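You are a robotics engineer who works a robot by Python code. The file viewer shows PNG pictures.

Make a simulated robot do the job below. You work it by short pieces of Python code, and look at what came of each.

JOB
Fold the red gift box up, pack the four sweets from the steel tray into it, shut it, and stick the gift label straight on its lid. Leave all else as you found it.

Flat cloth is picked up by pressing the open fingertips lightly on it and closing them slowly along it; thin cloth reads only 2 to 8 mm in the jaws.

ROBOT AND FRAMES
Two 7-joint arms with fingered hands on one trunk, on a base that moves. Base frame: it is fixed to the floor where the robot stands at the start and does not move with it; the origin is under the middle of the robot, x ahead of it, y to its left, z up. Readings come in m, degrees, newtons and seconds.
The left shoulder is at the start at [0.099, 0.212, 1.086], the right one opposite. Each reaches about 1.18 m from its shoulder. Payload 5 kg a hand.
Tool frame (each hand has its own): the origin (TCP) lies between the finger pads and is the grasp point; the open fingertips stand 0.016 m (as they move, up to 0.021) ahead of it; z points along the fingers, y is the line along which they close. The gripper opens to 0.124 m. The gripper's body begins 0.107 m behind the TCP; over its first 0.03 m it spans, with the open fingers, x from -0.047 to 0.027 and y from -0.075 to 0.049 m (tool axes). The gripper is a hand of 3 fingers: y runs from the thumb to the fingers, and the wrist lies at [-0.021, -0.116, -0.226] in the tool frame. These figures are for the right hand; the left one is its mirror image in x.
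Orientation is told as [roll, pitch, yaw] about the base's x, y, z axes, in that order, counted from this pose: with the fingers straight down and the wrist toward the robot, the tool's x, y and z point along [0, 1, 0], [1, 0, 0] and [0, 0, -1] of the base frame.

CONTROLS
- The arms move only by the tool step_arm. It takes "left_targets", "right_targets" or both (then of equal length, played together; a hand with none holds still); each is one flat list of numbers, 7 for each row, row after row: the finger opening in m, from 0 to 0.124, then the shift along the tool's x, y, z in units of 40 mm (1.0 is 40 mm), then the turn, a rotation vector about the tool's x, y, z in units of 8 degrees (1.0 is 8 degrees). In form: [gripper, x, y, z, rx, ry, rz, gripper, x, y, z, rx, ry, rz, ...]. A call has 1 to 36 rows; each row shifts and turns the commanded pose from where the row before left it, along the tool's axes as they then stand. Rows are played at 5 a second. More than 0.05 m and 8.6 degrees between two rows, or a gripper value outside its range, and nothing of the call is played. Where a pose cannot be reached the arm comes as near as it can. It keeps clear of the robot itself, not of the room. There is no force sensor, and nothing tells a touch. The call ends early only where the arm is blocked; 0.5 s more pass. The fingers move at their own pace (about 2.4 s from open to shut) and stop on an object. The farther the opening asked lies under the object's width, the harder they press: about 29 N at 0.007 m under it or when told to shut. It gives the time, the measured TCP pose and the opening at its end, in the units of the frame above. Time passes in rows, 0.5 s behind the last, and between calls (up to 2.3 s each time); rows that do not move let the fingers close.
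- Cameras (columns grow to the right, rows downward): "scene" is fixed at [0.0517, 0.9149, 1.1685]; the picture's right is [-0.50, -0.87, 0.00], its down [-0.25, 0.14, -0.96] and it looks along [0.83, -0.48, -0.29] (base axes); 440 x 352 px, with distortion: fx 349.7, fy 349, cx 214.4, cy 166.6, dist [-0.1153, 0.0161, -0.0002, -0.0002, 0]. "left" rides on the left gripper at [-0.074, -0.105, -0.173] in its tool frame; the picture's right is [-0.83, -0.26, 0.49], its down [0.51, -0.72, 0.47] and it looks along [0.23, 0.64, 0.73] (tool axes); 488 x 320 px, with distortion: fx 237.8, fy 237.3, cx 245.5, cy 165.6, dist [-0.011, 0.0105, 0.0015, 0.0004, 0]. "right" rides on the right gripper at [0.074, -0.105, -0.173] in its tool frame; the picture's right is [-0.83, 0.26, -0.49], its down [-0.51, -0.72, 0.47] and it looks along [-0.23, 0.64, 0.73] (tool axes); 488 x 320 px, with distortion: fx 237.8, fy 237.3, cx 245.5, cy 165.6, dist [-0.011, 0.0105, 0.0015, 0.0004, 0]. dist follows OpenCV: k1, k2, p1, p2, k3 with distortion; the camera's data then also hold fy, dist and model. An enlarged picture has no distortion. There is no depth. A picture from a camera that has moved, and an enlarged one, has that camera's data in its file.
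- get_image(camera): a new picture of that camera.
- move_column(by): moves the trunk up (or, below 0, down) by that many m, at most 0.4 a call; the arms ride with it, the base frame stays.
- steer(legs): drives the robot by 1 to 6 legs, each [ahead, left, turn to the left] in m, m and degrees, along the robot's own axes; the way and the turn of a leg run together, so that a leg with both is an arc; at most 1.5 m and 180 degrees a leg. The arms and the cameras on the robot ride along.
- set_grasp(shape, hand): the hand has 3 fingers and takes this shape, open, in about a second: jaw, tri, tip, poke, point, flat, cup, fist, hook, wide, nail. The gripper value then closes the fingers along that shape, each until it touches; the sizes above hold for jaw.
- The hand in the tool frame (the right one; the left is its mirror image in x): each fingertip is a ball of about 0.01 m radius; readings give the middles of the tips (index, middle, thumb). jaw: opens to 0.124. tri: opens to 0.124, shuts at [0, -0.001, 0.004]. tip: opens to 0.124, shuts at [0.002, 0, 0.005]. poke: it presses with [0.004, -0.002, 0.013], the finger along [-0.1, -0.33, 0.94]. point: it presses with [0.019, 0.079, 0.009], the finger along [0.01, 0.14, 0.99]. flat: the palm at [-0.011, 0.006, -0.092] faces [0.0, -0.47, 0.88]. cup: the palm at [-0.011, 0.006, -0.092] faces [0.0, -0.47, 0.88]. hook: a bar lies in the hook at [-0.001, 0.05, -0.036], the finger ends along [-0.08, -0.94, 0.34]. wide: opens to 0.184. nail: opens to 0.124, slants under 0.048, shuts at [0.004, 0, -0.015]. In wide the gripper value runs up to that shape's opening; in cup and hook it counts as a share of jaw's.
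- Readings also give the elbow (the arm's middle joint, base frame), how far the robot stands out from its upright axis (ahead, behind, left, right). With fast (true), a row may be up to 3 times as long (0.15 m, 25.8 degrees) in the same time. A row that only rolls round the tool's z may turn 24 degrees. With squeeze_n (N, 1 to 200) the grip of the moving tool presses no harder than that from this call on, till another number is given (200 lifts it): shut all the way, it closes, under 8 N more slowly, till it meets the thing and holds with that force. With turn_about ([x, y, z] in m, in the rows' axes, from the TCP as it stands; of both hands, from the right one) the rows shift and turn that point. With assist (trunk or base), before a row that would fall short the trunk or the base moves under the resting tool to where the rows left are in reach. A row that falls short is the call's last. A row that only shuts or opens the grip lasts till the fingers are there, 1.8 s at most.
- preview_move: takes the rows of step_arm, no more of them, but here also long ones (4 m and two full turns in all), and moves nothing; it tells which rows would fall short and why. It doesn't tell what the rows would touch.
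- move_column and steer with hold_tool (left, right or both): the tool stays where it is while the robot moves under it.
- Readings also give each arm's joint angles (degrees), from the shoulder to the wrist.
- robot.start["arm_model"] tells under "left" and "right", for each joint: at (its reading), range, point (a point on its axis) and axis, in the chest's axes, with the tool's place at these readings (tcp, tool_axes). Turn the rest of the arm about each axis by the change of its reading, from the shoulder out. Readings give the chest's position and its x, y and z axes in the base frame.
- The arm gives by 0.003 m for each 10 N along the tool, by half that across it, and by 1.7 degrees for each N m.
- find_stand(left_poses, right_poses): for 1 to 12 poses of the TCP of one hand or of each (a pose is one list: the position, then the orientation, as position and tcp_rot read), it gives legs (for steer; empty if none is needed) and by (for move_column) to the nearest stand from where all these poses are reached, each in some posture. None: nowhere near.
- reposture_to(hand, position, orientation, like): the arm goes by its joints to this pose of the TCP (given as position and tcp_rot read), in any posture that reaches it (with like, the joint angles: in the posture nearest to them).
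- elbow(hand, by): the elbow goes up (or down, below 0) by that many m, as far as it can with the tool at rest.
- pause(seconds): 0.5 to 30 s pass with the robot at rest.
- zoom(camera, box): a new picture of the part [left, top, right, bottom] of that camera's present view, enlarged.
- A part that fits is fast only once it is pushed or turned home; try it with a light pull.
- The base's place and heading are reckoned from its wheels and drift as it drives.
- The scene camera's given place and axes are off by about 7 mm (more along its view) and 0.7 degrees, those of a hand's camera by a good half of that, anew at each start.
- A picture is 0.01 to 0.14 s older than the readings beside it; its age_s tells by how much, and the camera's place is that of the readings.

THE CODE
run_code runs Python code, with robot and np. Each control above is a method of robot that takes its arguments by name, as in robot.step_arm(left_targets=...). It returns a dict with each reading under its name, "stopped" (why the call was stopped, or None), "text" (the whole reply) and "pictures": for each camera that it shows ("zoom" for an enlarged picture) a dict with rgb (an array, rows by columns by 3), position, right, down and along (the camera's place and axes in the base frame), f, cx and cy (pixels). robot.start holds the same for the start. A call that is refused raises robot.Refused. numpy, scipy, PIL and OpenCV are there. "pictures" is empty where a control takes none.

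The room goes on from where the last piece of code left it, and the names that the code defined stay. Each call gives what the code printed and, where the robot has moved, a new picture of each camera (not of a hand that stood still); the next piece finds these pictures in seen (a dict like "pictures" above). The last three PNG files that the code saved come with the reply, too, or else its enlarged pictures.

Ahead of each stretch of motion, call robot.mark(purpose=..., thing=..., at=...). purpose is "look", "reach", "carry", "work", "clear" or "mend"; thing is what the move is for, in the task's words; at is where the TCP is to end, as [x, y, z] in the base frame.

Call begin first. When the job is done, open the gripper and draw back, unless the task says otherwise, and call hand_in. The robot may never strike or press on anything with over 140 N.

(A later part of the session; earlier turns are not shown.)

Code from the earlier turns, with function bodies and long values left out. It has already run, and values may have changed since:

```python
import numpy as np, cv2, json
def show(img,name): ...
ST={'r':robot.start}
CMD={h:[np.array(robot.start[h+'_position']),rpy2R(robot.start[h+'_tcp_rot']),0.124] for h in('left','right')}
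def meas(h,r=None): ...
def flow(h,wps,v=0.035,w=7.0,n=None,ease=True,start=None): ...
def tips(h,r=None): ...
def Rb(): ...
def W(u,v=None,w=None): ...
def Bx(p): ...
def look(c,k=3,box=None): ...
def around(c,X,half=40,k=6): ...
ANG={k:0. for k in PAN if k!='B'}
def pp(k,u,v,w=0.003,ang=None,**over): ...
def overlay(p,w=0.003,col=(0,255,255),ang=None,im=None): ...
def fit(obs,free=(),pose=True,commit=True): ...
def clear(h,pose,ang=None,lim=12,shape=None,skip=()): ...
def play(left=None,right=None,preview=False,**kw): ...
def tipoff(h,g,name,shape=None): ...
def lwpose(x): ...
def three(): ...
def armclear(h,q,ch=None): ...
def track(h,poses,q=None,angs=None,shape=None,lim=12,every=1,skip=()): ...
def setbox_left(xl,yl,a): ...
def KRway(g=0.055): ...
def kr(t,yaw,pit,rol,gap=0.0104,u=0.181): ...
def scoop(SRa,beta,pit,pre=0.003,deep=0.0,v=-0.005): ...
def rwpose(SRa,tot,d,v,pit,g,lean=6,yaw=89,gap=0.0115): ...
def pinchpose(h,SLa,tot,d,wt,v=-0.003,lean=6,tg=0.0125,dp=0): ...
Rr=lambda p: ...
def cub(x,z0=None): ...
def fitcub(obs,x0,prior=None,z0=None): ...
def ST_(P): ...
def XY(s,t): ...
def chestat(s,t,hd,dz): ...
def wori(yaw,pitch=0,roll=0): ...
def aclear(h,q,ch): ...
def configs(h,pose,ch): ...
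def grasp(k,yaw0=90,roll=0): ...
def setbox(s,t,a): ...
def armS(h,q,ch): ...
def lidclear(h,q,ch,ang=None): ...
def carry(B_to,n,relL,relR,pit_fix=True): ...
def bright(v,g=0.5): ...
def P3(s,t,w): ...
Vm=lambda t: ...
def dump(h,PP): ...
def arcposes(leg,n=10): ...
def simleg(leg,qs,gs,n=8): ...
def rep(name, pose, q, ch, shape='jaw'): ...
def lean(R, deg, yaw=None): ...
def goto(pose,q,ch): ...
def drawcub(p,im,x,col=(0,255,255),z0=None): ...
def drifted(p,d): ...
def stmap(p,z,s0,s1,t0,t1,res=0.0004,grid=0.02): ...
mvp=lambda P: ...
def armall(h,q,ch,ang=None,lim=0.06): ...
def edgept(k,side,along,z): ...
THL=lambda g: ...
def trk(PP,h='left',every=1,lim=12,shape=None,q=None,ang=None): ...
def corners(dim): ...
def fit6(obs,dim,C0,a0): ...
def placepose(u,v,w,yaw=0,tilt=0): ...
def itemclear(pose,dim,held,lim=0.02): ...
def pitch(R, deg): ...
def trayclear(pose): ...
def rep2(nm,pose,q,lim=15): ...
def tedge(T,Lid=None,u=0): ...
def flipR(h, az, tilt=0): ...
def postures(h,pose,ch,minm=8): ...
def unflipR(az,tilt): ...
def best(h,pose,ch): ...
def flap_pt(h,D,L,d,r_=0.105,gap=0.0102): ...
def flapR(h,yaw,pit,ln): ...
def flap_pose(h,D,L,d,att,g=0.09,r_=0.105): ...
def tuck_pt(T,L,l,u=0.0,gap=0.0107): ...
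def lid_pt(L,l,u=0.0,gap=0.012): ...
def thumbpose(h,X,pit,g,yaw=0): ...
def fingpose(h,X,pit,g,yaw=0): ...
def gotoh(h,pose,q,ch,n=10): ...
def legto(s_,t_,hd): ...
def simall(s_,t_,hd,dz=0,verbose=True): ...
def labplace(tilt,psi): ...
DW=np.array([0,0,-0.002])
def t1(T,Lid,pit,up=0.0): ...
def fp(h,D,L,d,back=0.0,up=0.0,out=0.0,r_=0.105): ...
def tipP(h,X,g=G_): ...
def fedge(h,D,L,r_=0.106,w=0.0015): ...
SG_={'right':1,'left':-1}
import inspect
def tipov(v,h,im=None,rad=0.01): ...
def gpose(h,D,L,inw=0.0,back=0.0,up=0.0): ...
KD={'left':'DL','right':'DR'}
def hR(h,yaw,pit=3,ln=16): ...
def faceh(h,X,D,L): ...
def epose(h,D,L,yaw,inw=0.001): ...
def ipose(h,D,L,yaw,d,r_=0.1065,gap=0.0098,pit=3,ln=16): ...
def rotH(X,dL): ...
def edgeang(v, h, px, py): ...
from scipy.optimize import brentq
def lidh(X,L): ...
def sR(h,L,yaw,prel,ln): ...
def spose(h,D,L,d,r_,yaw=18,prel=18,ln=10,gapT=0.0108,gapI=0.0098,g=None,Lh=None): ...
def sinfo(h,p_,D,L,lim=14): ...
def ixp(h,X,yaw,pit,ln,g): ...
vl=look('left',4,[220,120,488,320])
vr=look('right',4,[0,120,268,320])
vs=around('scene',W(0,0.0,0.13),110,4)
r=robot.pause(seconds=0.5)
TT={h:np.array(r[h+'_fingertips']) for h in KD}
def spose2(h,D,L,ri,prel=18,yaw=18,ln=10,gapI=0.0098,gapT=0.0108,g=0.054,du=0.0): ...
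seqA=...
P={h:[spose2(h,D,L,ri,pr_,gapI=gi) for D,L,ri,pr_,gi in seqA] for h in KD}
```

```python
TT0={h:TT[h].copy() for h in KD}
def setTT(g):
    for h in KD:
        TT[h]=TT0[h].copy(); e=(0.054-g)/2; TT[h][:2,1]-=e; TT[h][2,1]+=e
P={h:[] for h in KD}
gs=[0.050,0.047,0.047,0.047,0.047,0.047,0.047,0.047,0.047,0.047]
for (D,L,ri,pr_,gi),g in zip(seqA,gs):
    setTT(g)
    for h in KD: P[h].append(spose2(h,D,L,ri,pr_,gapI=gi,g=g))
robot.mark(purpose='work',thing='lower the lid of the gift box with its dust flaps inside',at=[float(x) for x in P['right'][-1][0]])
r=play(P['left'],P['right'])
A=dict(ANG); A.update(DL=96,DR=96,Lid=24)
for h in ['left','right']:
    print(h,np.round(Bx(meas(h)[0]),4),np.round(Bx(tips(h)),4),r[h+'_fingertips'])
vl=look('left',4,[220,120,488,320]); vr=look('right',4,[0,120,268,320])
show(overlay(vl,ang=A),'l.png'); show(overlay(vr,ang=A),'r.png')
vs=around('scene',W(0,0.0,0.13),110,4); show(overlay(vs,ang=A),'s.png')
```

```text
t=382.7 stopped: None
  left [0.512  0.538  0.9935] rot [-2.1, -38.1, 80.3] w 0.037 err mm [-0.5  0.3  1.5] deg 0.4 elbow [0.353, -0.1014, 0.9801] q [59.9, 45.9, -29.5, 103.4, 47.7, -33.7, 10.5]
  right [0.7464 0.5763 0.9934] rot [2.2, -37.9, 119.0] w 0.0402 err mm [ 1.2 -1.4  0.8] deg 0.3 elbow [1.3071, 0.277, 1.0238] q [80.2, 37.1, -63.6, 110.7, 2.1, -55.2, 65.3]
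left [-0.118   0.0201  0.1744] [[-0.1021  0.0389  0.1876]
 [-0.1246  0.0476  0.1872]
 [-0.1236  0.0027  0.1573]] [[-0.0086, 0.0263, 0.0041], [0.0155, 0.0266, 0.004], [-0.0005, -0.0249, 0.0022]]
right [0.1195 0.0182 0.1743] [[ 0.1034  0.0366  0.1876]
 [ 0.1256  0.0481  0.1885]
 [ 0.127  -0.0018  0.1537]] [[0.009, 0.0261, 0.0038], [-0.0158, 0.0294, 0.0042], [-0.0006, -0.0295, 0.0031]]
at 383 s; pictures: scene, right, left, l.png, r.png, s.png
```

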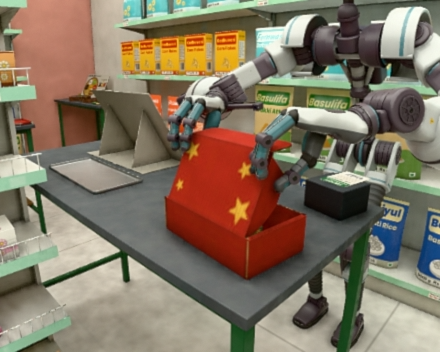

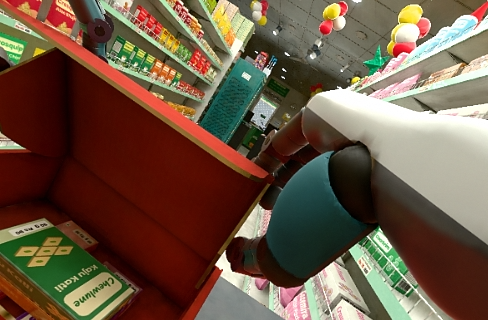

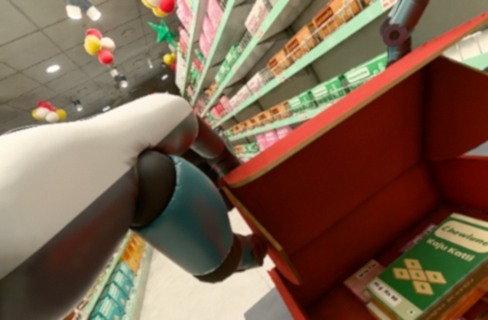

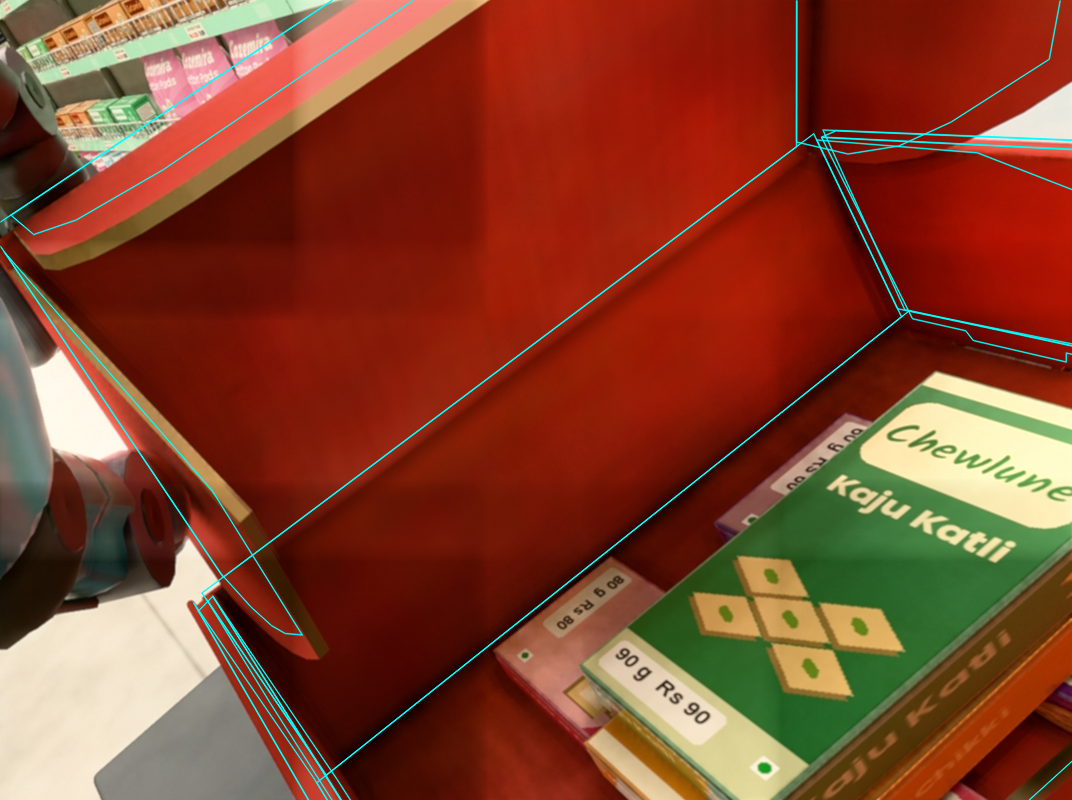

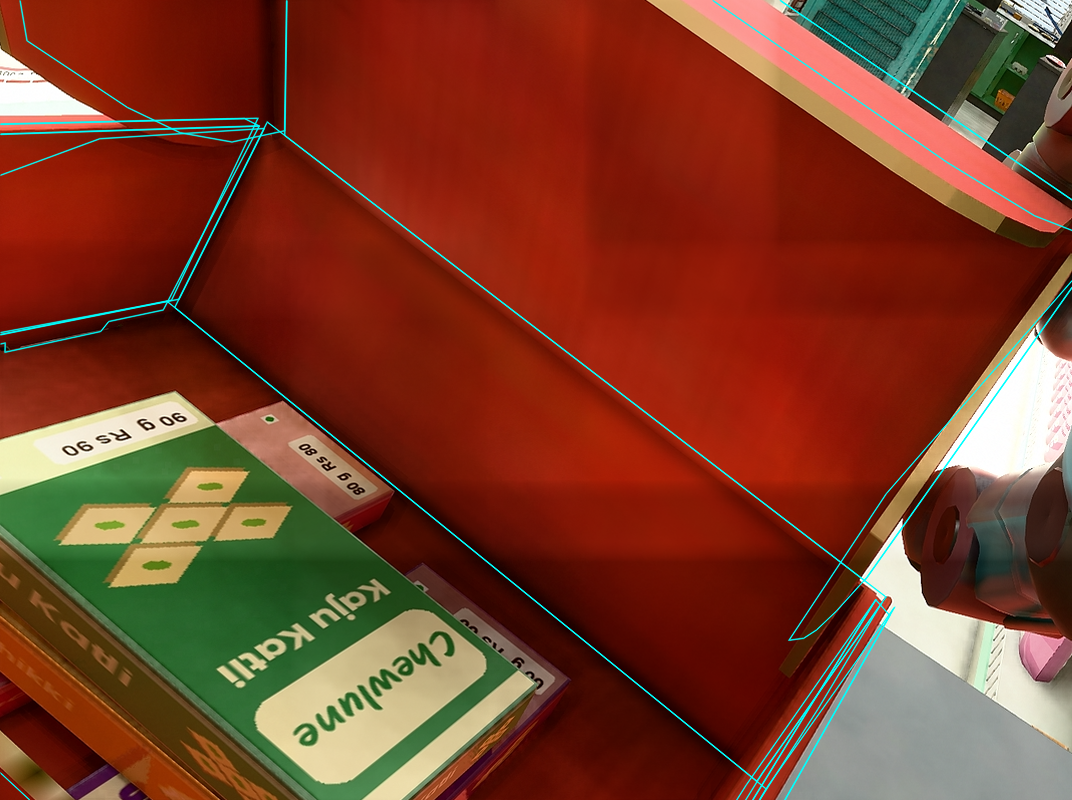

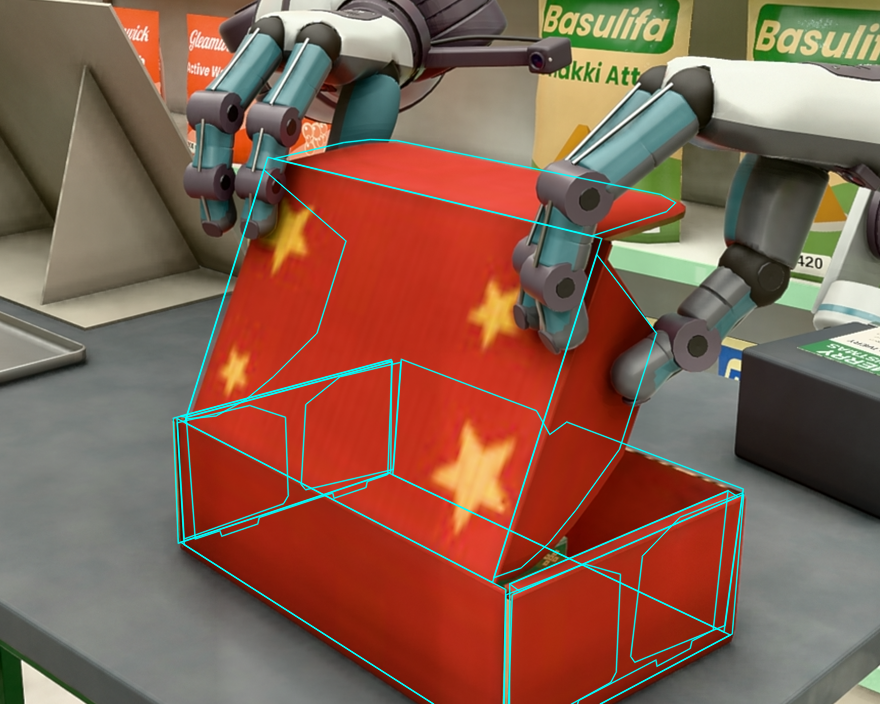

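```python
for h in KD:
    TT[h]=np.array(ST['r'][h+'_fingertips'])
    print(h,[ (L,np.round(lidh(Bx(tips(h)[0]),L),4)) for L in (26,27,28)],np.round(faceh(h,Bx(tips(h)[2]),97,27),4))
seqB=[(97,31,0.119,8),(97,36,0.117,6),(96.5,42,0.115,3),(96,48,0.113,0),(95,53,0.112,-3),(94,56,0.112,-5)]
P={h:[spose2(h,D,L,ri,pr_,gapI=0.0098,g=0.047) for D,L,ri,pr_ in seqB] for h in KD}
for h in KD:
    print(np.round(Bx(CMD[h][0]),4))
    for s,p_ in zip(seqB,P[h]): print(h,s[:2],np.round(Bx(p_[0]),4),np.round(Bx(p_[0]+p_[1]@TT[h][2]),4),np.round(faceh(h,Bx(p_[0]+p_[1]@TT[h][2]),*s[:2]),4),clear(h,(p_[0],p_[1],0.04),{'DL':s[0],'DR':s[0],'Lid':s[1]},lim=12))
    trk(P[h],h,5,lim=-99)
play(P['left'],P['right'],preview=True)
```

```text
left [(26, array([ 0.0082, -0.1021,  0.1173])), (27, array([ 0.0103, -0.1021,  0.1171])), (28, array([ 0.0123, -0.1021,  0.1168]))] [0.007  0.0315 0.1056]
right [(26, array([0.0061, 0.1034, 0.1182])), (27, array([0.0082, 0.1034, 0.118 ])), (28, array([0.0103, 0.1034, 0.1178]))] [0.0111 0.0367 0.1043]
[-0.1176  0.0197  0.1728]
left (97, 31) [-0.1214  0.0117  0.1723] [-0.1274 -0.0048  0.1545] [0.0108 0.0315 0.1088] {'Lid': (2, 'idxtip'), 'DL': (3, 'thtip')}
left (97, 36) [-0.1212  0.0043  0.1653] [-0.1273 -0.0112  0.1467] [0.0108 0.0317 0.1086] {'Lid': (2, 'idxtip'), 'DL': (3, 'thtip')}
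left (96.5, 42) [-0.1211 -0.0042  0.1567] [-0.1276 -0.0186  0.1373] [0.0108 0.032  0.1092] {'Lid': (2, 'idxtip'), 'DL': (3, 'thtip')}
left (96, 48) [-0.1211 -0.0115  0.1473] [-0.1279 -0.0249  0.1273] [0.0108 0.0321 0.1099] {'Lid': (1, 'idxtip'), 'DL': (3, 'thtip')}
left (95, 53) [-0.1215 -0.0175  0.1396] [-0.1284 -0.0302  0.1192] [0.0108 0.0321 0.1115] {'Lid': (1, 'idxtip'), 'DL': (3, 'thtip')}
left (94, 56) [-0.1219 -0.0213  0.1352] [-0.129  -0.0336  0.1146] [0.0108 0.0322 0.1133] {'Lid': (1, 'idxtip'), 'DL': (3, 'thtip')}
0 [0.046 0.406 0.172] 0.047  [ 57  47 -28 105  45 -31  10] 39 arm {} {}
5 [0.043 0.373 0.135] 0.047  [ 43  43 -21 109  29 -18   8] 35 arm {} {}
[0.1186 0.0198 0.1735]
right (97, 31) [0.1189 0.0122 0.1722] [ 0.1269 -0.0066  0.1507] [0.0108 0.035  0.1065] {'Lid': (2, 'idxtip'), 'DR': (0, 'thtip')}
right (97, 36) [0.1186 0.0047 0.1652] [ 0.1269 -0.0129  0.1428] [0.0108 0.0353 0.1064] {'Lid': (2, 'idxtip'), 'DR': (0, 'thtip')}
right (96.5, 42) [ 0.1185 -0.0037  0.1566] [ 0.1272 -0.0201  0.1335] [0.0108 0.0356 0.1073] {'Lid': (2, 'idxtip'), 'DR': (0, 'thtip')}
right (96, 48) [ 0.1185 -0.0111  0.1473] [ 0.1275 -0.0262  0.1234] [0.0108 0.0358 0.1081] {'Lid': (2, 'idxtip'), 'DR': (0, 'thtip')}
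right (95, 53) [ 0.1188 -0.017   0.1396] [ 0.1281 -0.0313  0.1154] [0.0108 0.0359 0.11  ] {'Lid': (2, 'idxtip'), 'DR': (0, 'thtip')}
right (94, 56) [ 0.1193 -0.0209  0.1352] [ 0.1288 -0.0347  0.1108] [0.0108 0.036  0.1119] {'Lid': (1, 'idxtip'), 'DR': (0, 'thtip')}
0 [0.286 0.385 0.172] 0.047  [ 79  37 -64 112  -3 -56  66] 32 arm {} {}
5 [0.283 0.352 0.135] 0.047  [ 70  37 -66 114 -27 -55  70] 29 arm {} {}
6 rows; every row is in reach
left fingertips at the last pose, as now bent (base frame): [[0.53, 0.515, 0.97], [0.507, 0.518, 0.974], [0.509, 0.483, 0.932]]
right fingertips at the last pose, as now bent (base frame): [[0.733, 0.549, 0.97], [0.754, 0.561, 0.976], [0.765, 0.525, 0.93]]
at 383 s; pictures: scene
```

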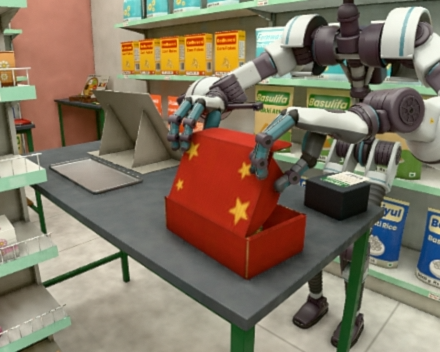

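```python
P['left']=[spose2('left',D,L,ri,pr_,gapI=0.0098,g=0.047,du=du) for (D,L,ri,pr_),du in zip(seqB,[-0.0025,-0.002,-0.002,-0.0015,-0.001,-0.001])]
r=play(P['left'],P['right'])
A=dict(ANG); A.update(DL=94,DR=94,Lid=56)
for h in ['left','right']:
    print(h,np.round(Bx(meas(h)[0]),4),np.round(Bx(tips(h)),4),r[h+'_fingertips'])
vl=look('left',2); vr=look('right',2)
show(overlay(vl,ang=A),'l.png'); show(overlay(vr,ang=A),'r.png')
vs=around('scene',W(0,0.0,0.11),110,4); show(overlay(vs,ang=A),'s.png')
```

```text
t=384.7 stopped: None
  left [0.517  0.4965 0.9561] rot [14.8, -50.2, 69.9] w 0.0358 err mm [ 0.8 -0.2  1.8] deg 0.1 elbow [0.3874, -0.1735, 0.9135] q [43.5, 42.9, -21.0, 108.9, 29.3, -18.1, 8.2]
  right [0.7517 0.5361 0.9548] rot [-14.7, -50.4, 129.5] w 0.0467 err mm [-1.1 -1.7  0.4] deg 0.3 elbow [1.3128, 0.2386, 0.9716] q [70.8, 37.0, -66.6, 114.4, -27.5, -55.4, 70.3]
left [-0.1201 -0.0216  0.137 ] [[-0.1028 -0.0052  0.1533]
 [-0.1257  0.0016  0.157 ]
 [-0.13   -0.0347  0.112 ]] [[-0.0084, 0.0272, 0.0051], [0.0157, 0.0265, 0.0047], [0.0011, -0.0296, 0.0039]]
right [ 0.1179 -0.0223  0.1357] [[ 0.0984 -0.0031  0.1557]
 [ 0.1219  0.004   0.1606]
 [ 0.1275 -0.0386  0.1051]] [[0.0091, 0.0322, 0.0054], [-0.016, 0.0325, 0.0044], [0.001, -0.0356, 0.0048]]
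at 385 s; pictures: scene, right, left, l.png, r.png, s.png
```

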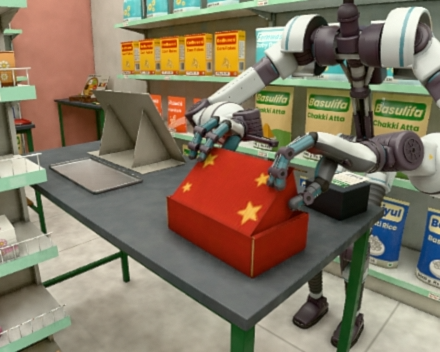

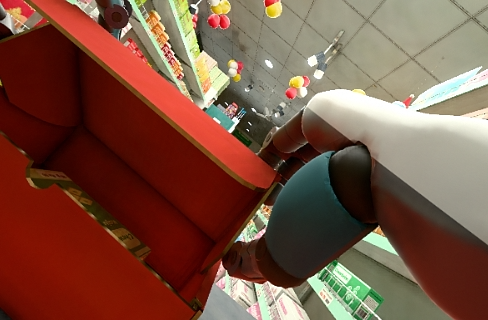

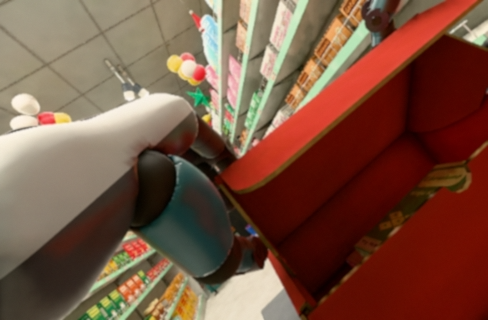

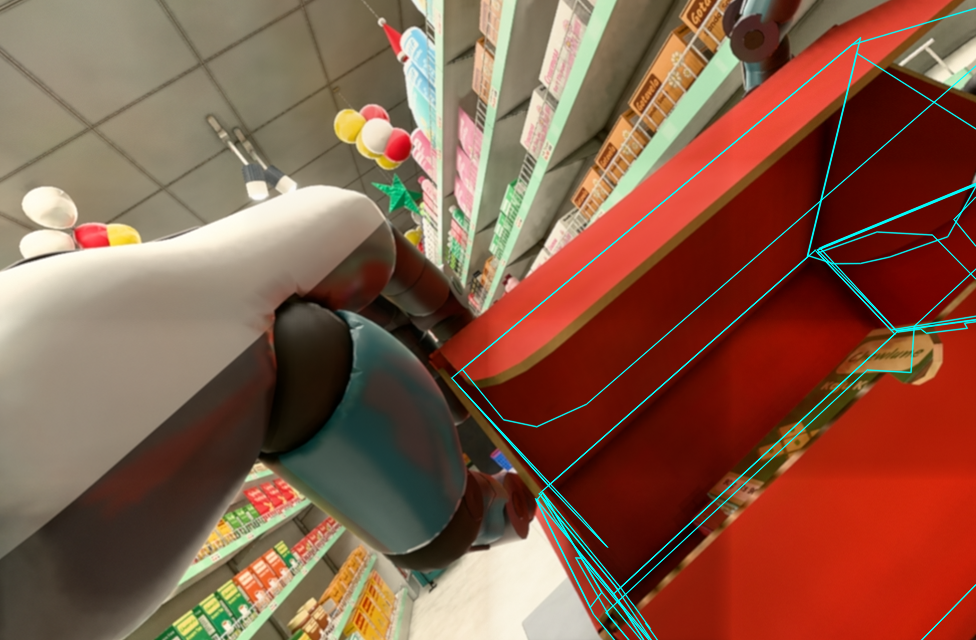

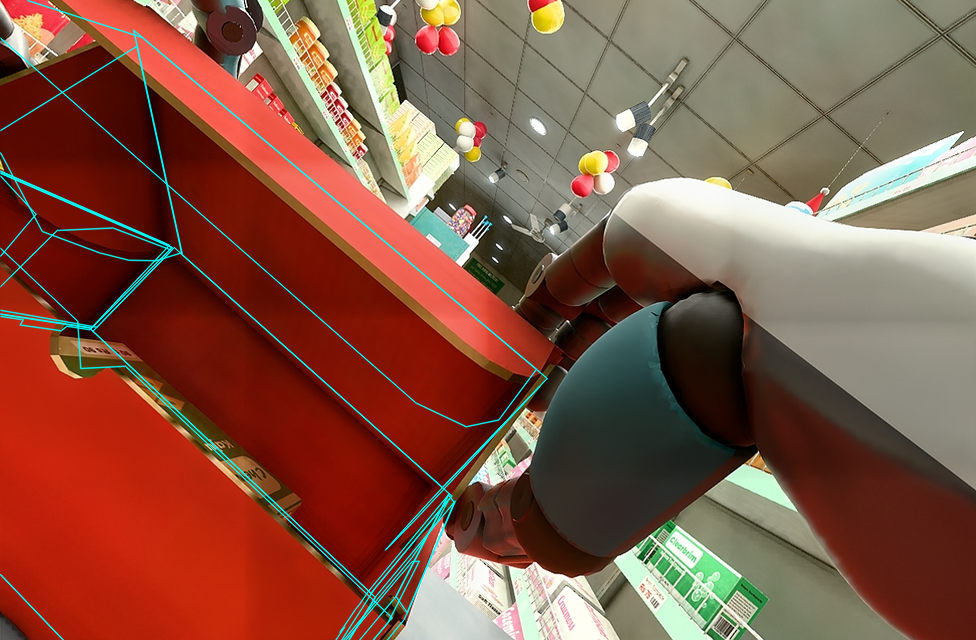

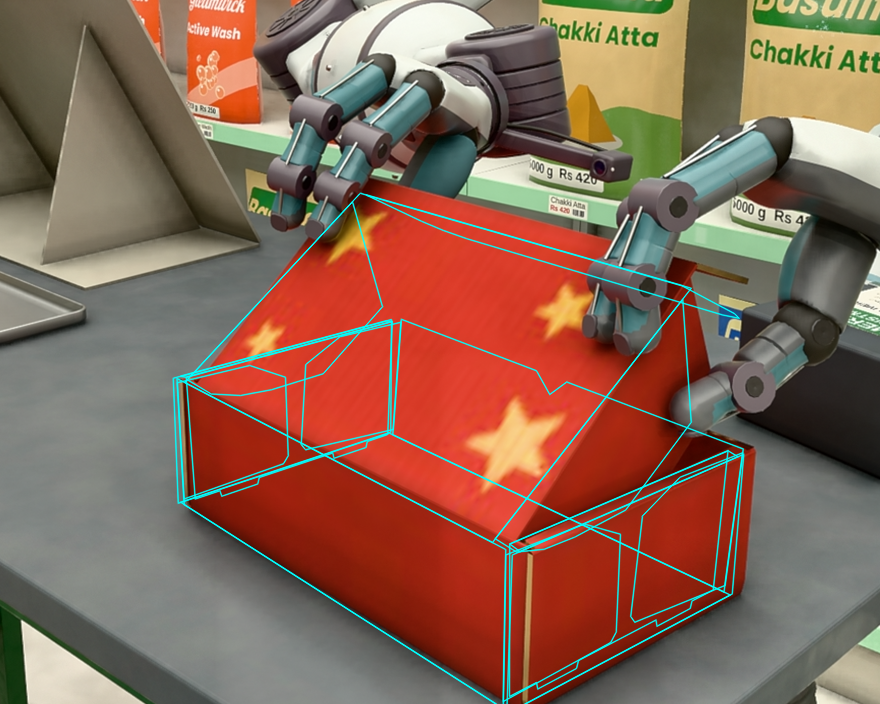

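```python
vs=around('scene',W(0,-0.01,0.08),100,5); show(vs['rgb'],'s.png')
vl=look('left',4,[200,0,488,320]); vr=look('right',4,[0,0,288,320])
show(vl['rgb'],'l.png'); show(vr['rgb'],'r.png'); print(vl['rgb'].shape,vs['rgb'].shape)
```

```text
(1280, 1152, 3) (800, 1000, 3)
at 385 s; pictures: s.png, l.png, r.png
```

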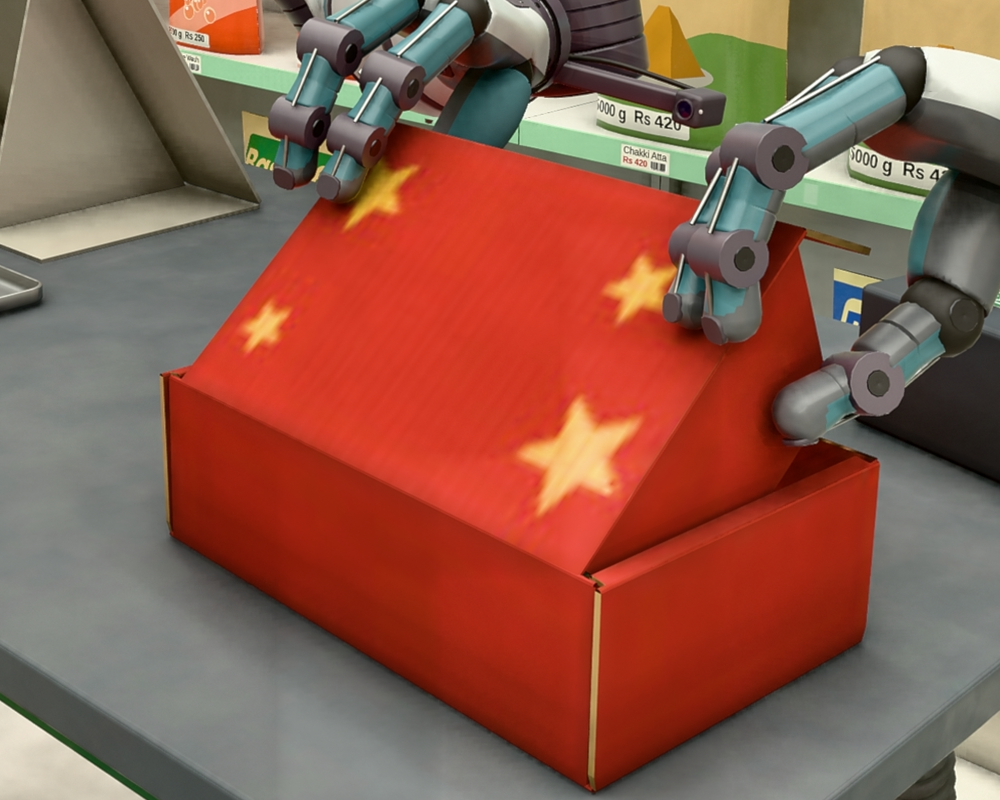

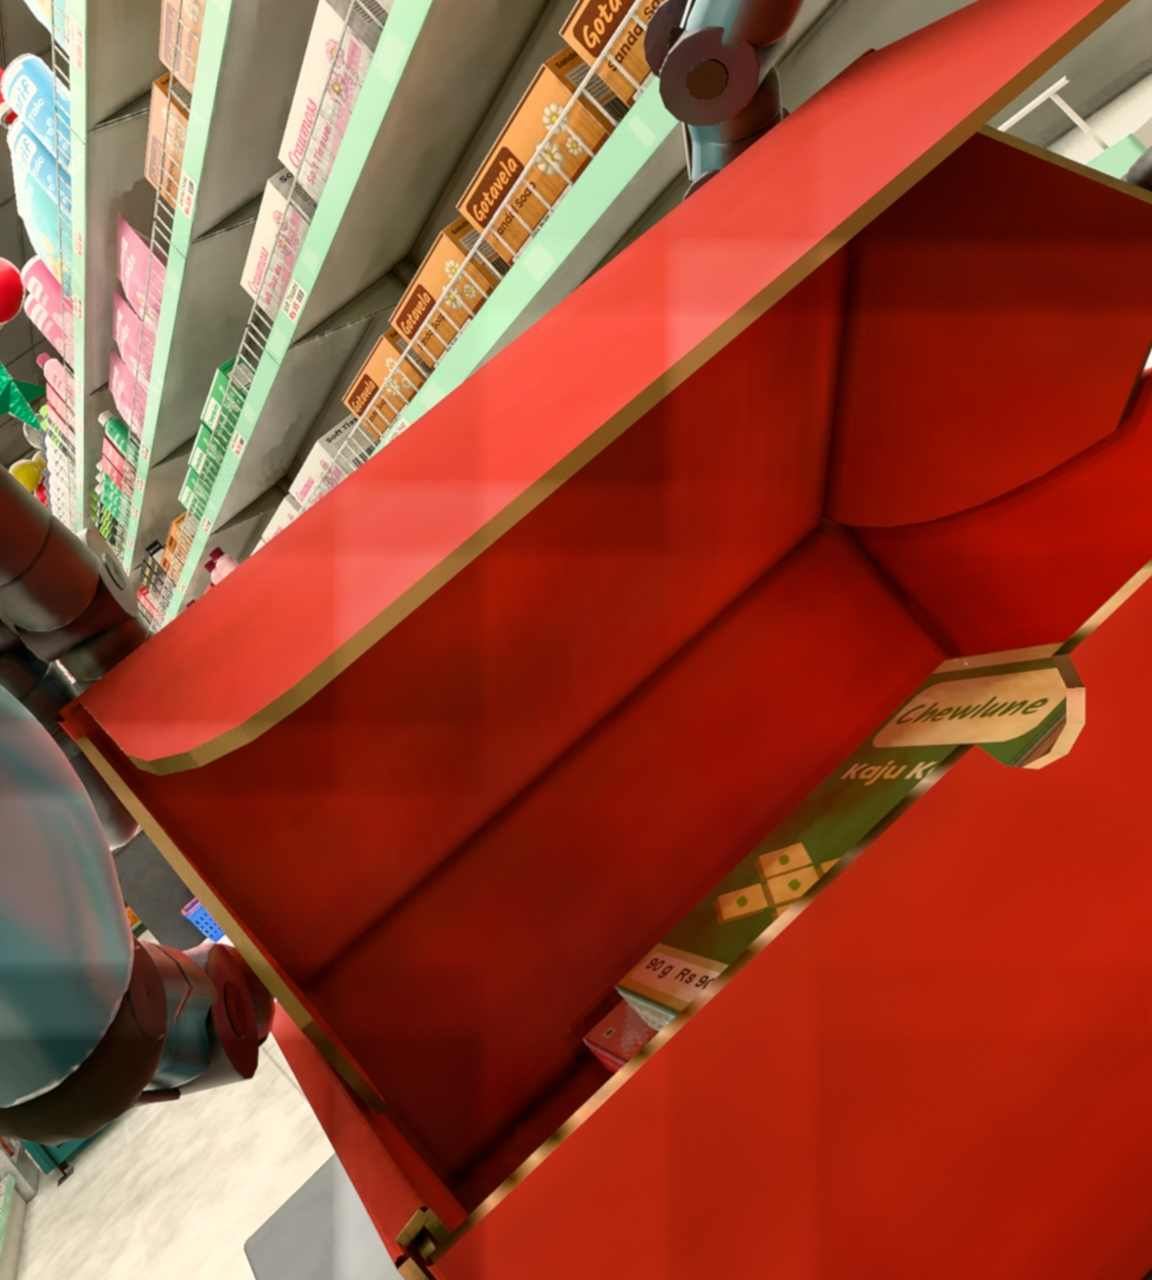

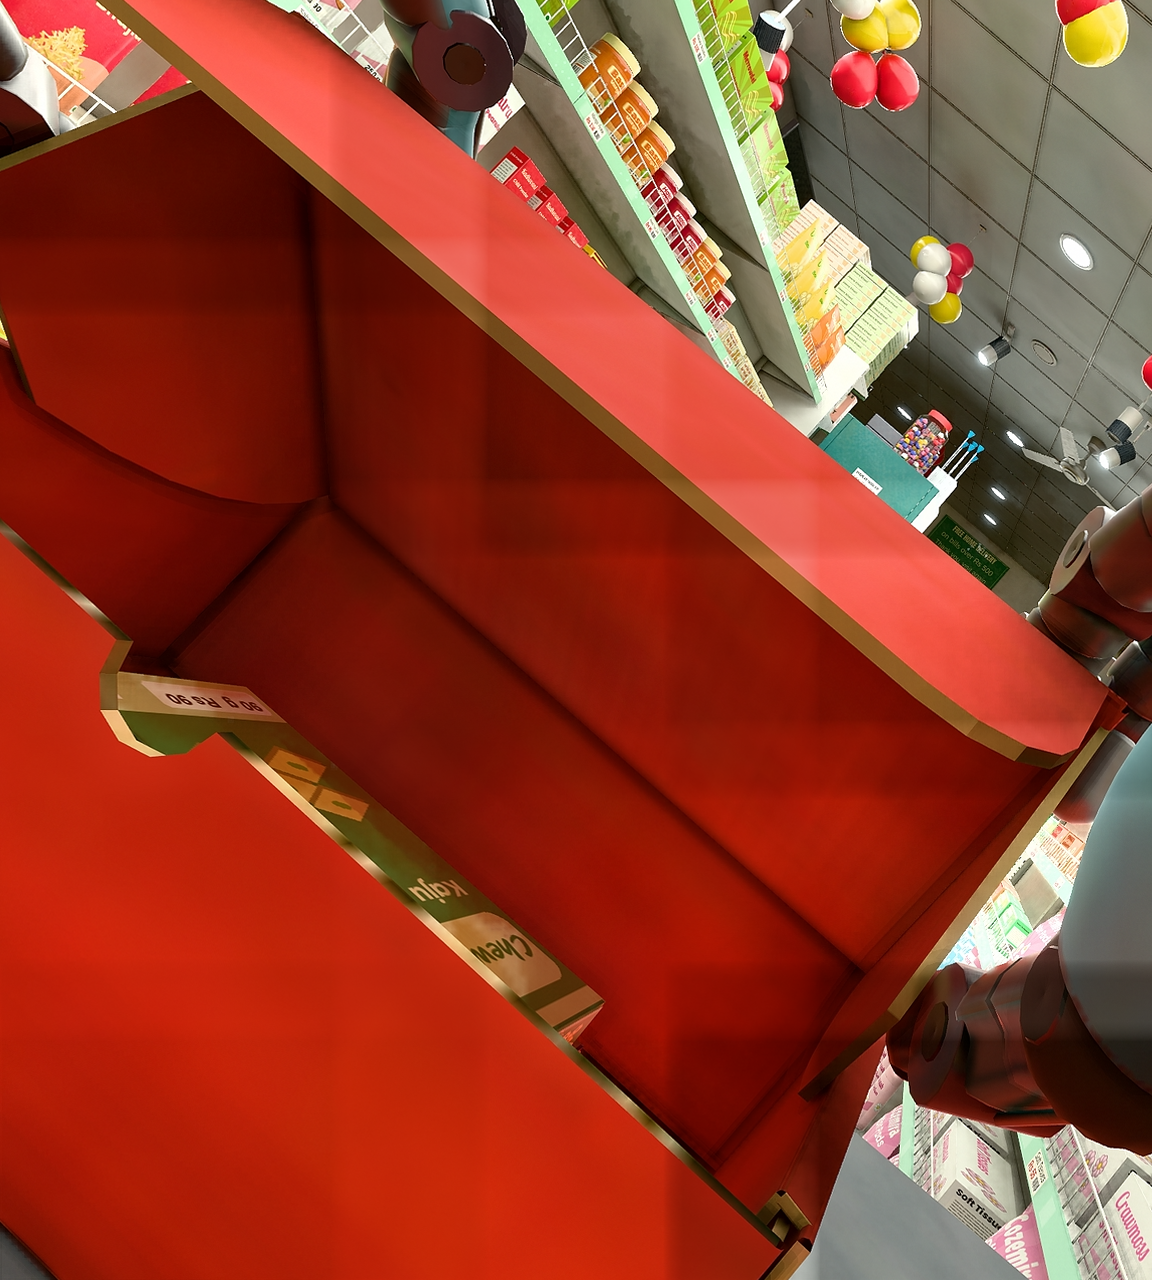

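```python
ANG.update(DL=93,DR=93,Lid=50)
obs=[(vs,('B',0.129,0.078,0),171,536),(vs,('B',-0.1305,-0.078,0),862,641),(vs,('SL',-0.2035,-0.078,0),879,461),(vs,('B',-0.1305,0.078,0),597,791),(vs,('K',-0.1253,0.152,0),592,583),(vs,('K',0.1253,0.152,0),168,376),(vs,('Lid',-0.1175,0.301,0),804,229),
(vl,('Lid',-0.1175,0.301,0),60,714),(vl,('Lid',0.1175,0.301,0),872,49),(vl,('F',0.0112,-0.1514,0),1066,651),(vl,('F',-0.0112,-0.1514,0),975,745),(vl,('F',-0.1253,-0.1514,0),432,1268),(vl,('Lid',0.1175,0.152),826,522),(vl,('Lid',-0.1175,0.152),308,986),(vl,('T',-0.092,0.37,0),246,727),
(vr,('Lid',0.1175,0.301,0),1127,699),(vr,('Lid',-0.1175,0.301,0),297,12),(vr,('F',-0.0112,-0.1514,0),116,640),(vr,('F',0.0112,-0.1514,0),218,733),(vr,('F',0.1253,-0.1514,0),778,1248),(vr,('Lid',-0.1175,0.152),329,500),(vr,('Lid',0.1175,0.152),862,972),(vr,('T',0.092,0.37,0),974,718)]
fit(obs,free=('Lid','F','K','T'))
EU=Rb()[:,0]; EV=Rb()[:,1]
show(overlay(vl),'l.png'); show(overlay(vr),'r.png'); show(overlay(vs),'s.png')
for h in KD: print(h,[np.round(lidh(Bx(t_),ANG['Lid']),4) for t_ in tips(h)[:2]],np.round(faceh(h,Bx(tips(h)[2]),93,ANG['Lid']),4))
```

```text
box [0.6318 0.5313 0.8191] 10.92 moved(box frame) mm [-1.2 -6.7  0. ] {'Lid': np.float64(49.9), 'F': np.float64(87.1), 'K': np.float64(89.8), 'T': np.float64(61.7)}
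 res [ 2.3  3.7  5.8  3.4  2.7  4.3  3.4  9.8  8.9  6.5  6.3 10.9  8.6  9.3 28.4 13.2  6.3  1.4  5.4 13.7  8.9  8.2 29.4] nudge mm [array([-0.6,  0.7,  0.5]), array([ 6.3, -0.4,  0.3]), array([-3.9, -2.3, -1. ])]
left [array([ 0.0082, -0.1017,  0.1055]), array([ 0.0157, -0.1244,  0.1023])] [0.011  0.0383 0.1008]
right [array([0.0087, 0.0995, 0.1086]), array([0.0167, 0.1232, 0.1067])] [0.01   0.0496 0.1034]
at 385 s; pictures: l.png, r.png, s.png
```

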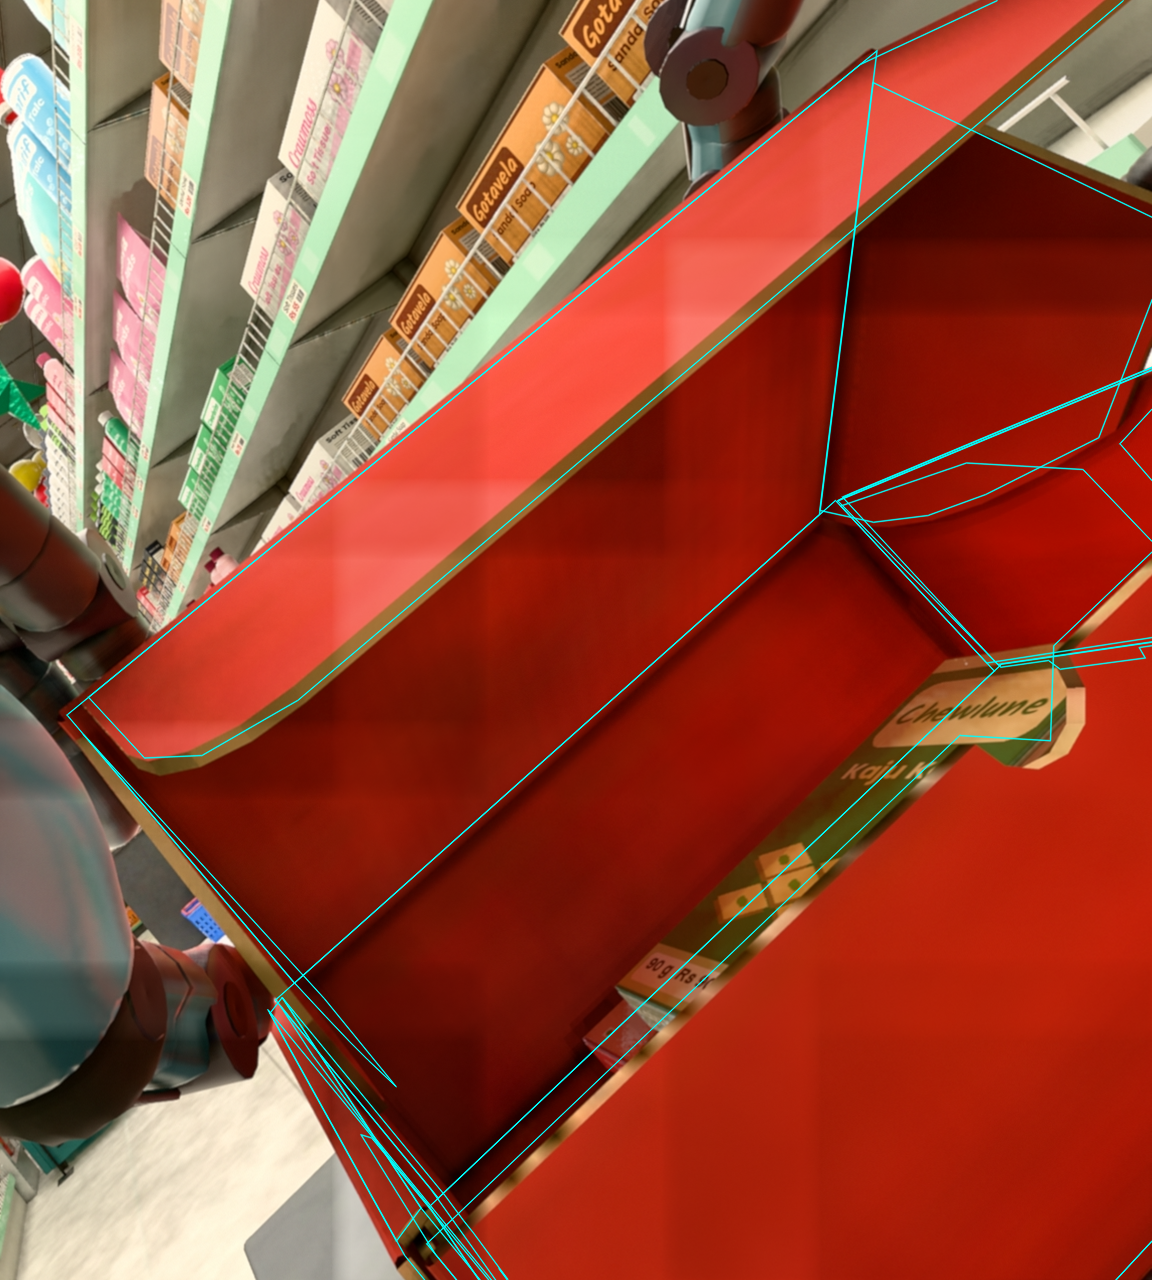

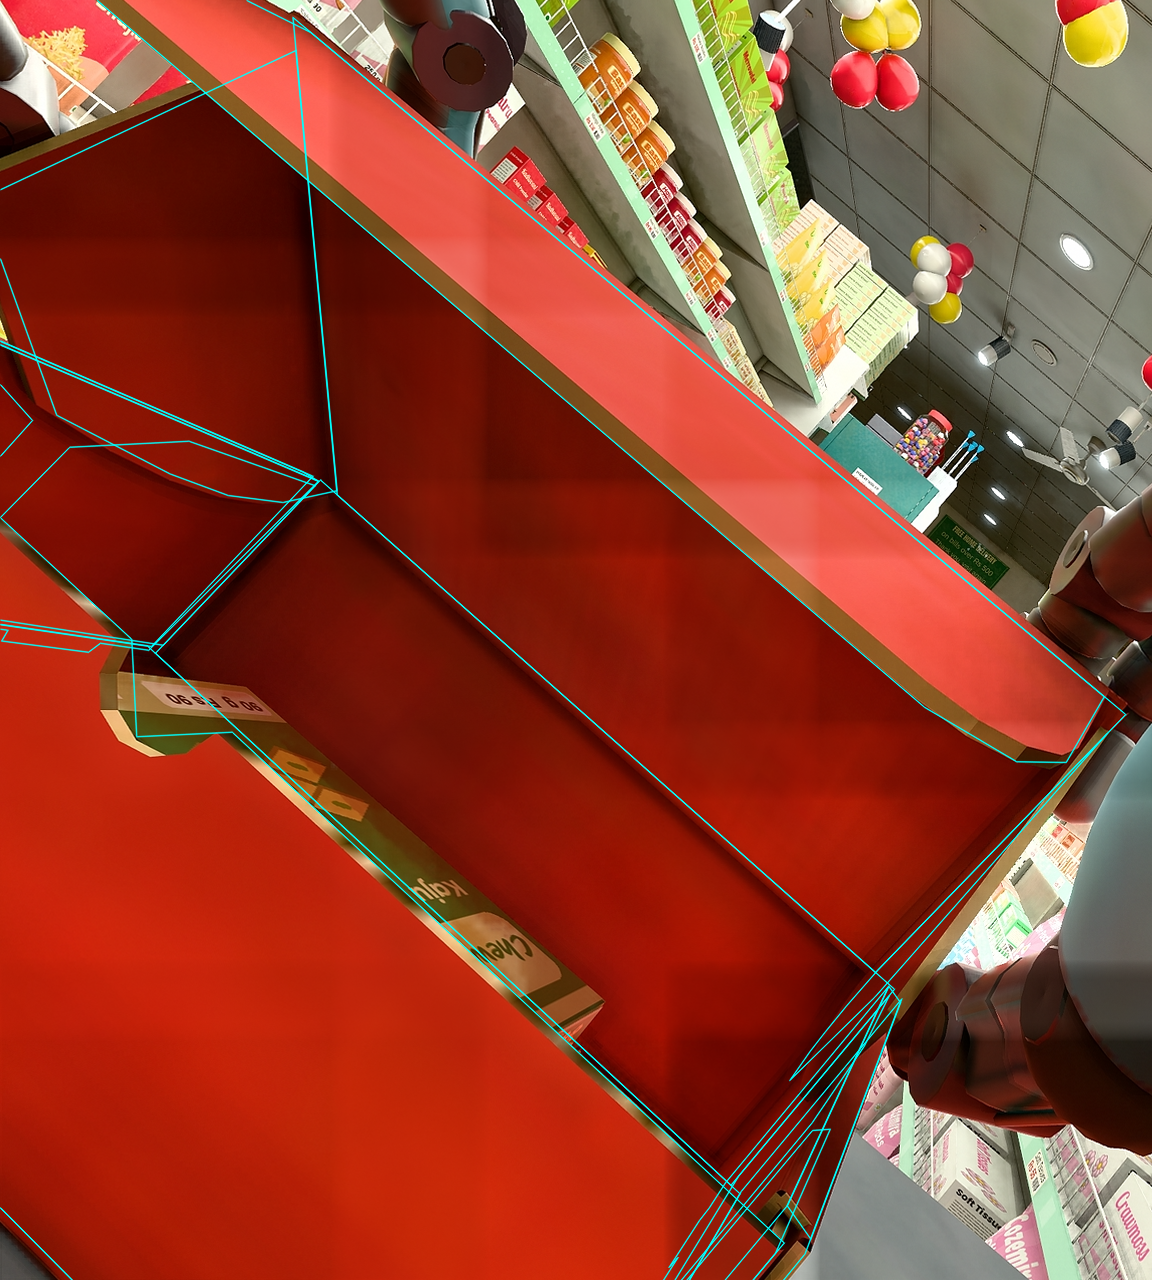

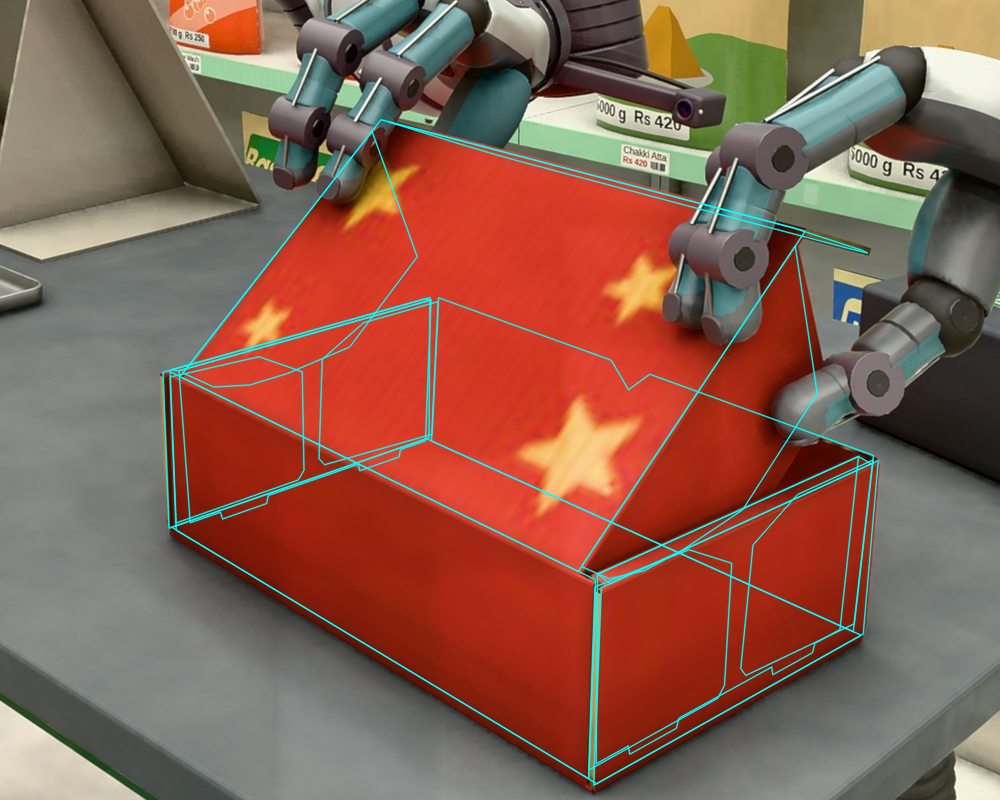

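```python
obs=[o for o in obs if o[1][0]!='T']+[(vl,('T',-0.092,0.37,0),296,682),(vr,('T',0.092,0.37,0),922,690)]
fit(obs,free=('Lid','F','K','T')); EU=Rb()[:,0]; EV=Rb()[:,1]
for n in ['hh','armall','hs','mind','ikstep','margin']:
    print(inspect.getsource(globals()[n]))
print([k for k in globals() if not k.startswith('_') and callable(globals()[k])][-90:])
print(ST['r'].keys())
```

```text
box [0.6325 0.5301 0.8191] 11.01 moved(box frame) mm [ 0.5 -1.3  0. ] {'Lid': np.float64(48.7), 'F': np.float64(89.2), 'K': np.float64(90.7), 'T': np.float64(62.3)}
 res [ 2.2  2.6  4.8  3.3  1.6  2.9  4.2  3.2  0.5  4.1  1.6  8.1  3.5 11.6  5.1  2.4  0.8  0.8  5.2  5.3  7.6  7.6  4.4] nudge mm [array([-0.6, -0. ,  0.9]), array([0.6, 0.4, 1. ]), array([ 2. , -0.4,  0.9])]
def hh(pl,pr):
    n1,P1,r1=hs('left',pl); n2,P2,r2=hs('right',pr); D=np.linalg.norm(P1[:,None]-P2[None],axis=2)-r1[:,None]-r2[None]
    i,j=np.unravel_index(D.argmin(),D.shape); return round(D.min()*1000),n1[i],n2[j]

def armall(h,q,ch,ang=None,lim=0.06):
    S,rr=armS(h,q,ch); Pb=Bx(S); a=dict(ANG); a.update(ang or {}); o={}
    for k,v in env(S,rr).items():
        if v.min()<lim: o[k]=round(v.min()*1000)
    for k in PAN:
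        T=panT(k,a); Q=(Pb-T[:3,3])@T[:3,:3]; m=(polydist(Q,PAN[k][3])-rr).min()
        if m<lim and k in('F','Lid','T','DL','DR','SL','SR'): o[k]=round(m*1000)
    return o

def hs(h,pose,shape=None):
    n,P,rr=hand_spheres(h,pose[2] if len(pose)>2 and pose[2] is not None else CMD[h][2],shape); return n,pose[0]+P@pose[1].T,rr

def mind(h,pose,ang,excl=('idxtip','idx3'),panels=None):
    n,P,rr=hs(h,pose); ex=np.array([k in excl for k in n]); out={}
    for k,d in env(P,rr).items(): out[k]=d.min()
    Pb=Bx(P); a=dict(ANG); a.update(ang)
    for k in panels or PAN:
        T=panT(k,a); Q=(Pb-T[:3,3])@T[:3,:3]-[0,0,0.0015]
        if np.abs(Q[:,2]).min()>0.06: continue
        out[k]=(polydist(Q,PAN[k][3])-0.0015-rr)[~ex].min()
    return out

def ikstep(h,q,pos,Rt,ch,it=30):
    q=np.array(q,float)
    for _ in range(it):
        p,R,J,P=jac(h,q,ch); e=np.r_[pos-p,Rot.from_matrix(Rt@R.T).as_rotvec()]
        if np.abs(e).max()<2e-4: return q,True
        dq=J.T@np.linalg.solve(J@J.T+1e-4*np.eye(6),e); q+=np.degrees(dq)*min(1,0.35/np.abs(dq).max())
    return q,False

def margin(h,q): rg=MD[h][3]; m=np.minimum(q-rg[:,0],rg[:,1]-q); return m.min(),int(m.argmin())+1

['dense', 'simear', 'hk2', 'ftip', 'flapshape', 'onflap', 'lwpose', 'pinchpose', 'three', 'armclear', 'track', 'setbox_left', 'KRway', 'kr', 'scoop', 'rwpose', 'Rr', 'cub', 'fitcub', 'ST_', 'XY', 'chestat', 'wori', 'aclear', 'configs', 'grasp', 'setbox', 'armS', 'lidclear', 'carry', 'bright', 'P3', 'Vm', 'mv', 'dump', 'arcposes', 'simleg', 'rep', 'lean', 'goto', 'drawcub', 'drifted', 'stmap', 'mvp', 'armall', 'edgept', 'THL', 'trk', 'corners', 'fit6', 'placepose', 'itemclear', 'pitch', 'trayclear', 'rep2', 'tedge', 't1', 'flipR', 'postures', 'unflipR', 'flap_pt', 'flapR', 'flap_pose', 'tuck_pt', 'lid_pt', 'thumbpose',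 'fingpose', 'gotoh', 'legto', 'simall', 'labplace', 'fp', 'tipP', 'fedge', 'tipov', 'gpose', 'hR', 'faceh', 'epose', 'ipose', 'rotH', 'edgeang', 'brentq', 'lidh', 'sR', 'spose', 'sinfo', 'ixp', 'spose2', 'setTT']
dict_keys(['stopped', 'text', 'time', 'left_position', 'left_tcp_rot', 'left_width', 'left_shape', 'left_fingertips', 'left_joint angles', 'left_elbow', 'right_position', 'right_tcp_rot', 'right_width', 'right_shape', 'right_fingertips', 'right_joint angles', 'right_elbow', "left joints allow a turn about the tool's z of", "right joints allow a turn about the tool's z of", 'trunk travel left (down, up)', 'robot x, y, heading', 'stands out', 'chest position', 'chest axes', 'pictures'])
at 385 s; pictures: none, as the robot has not moved
```

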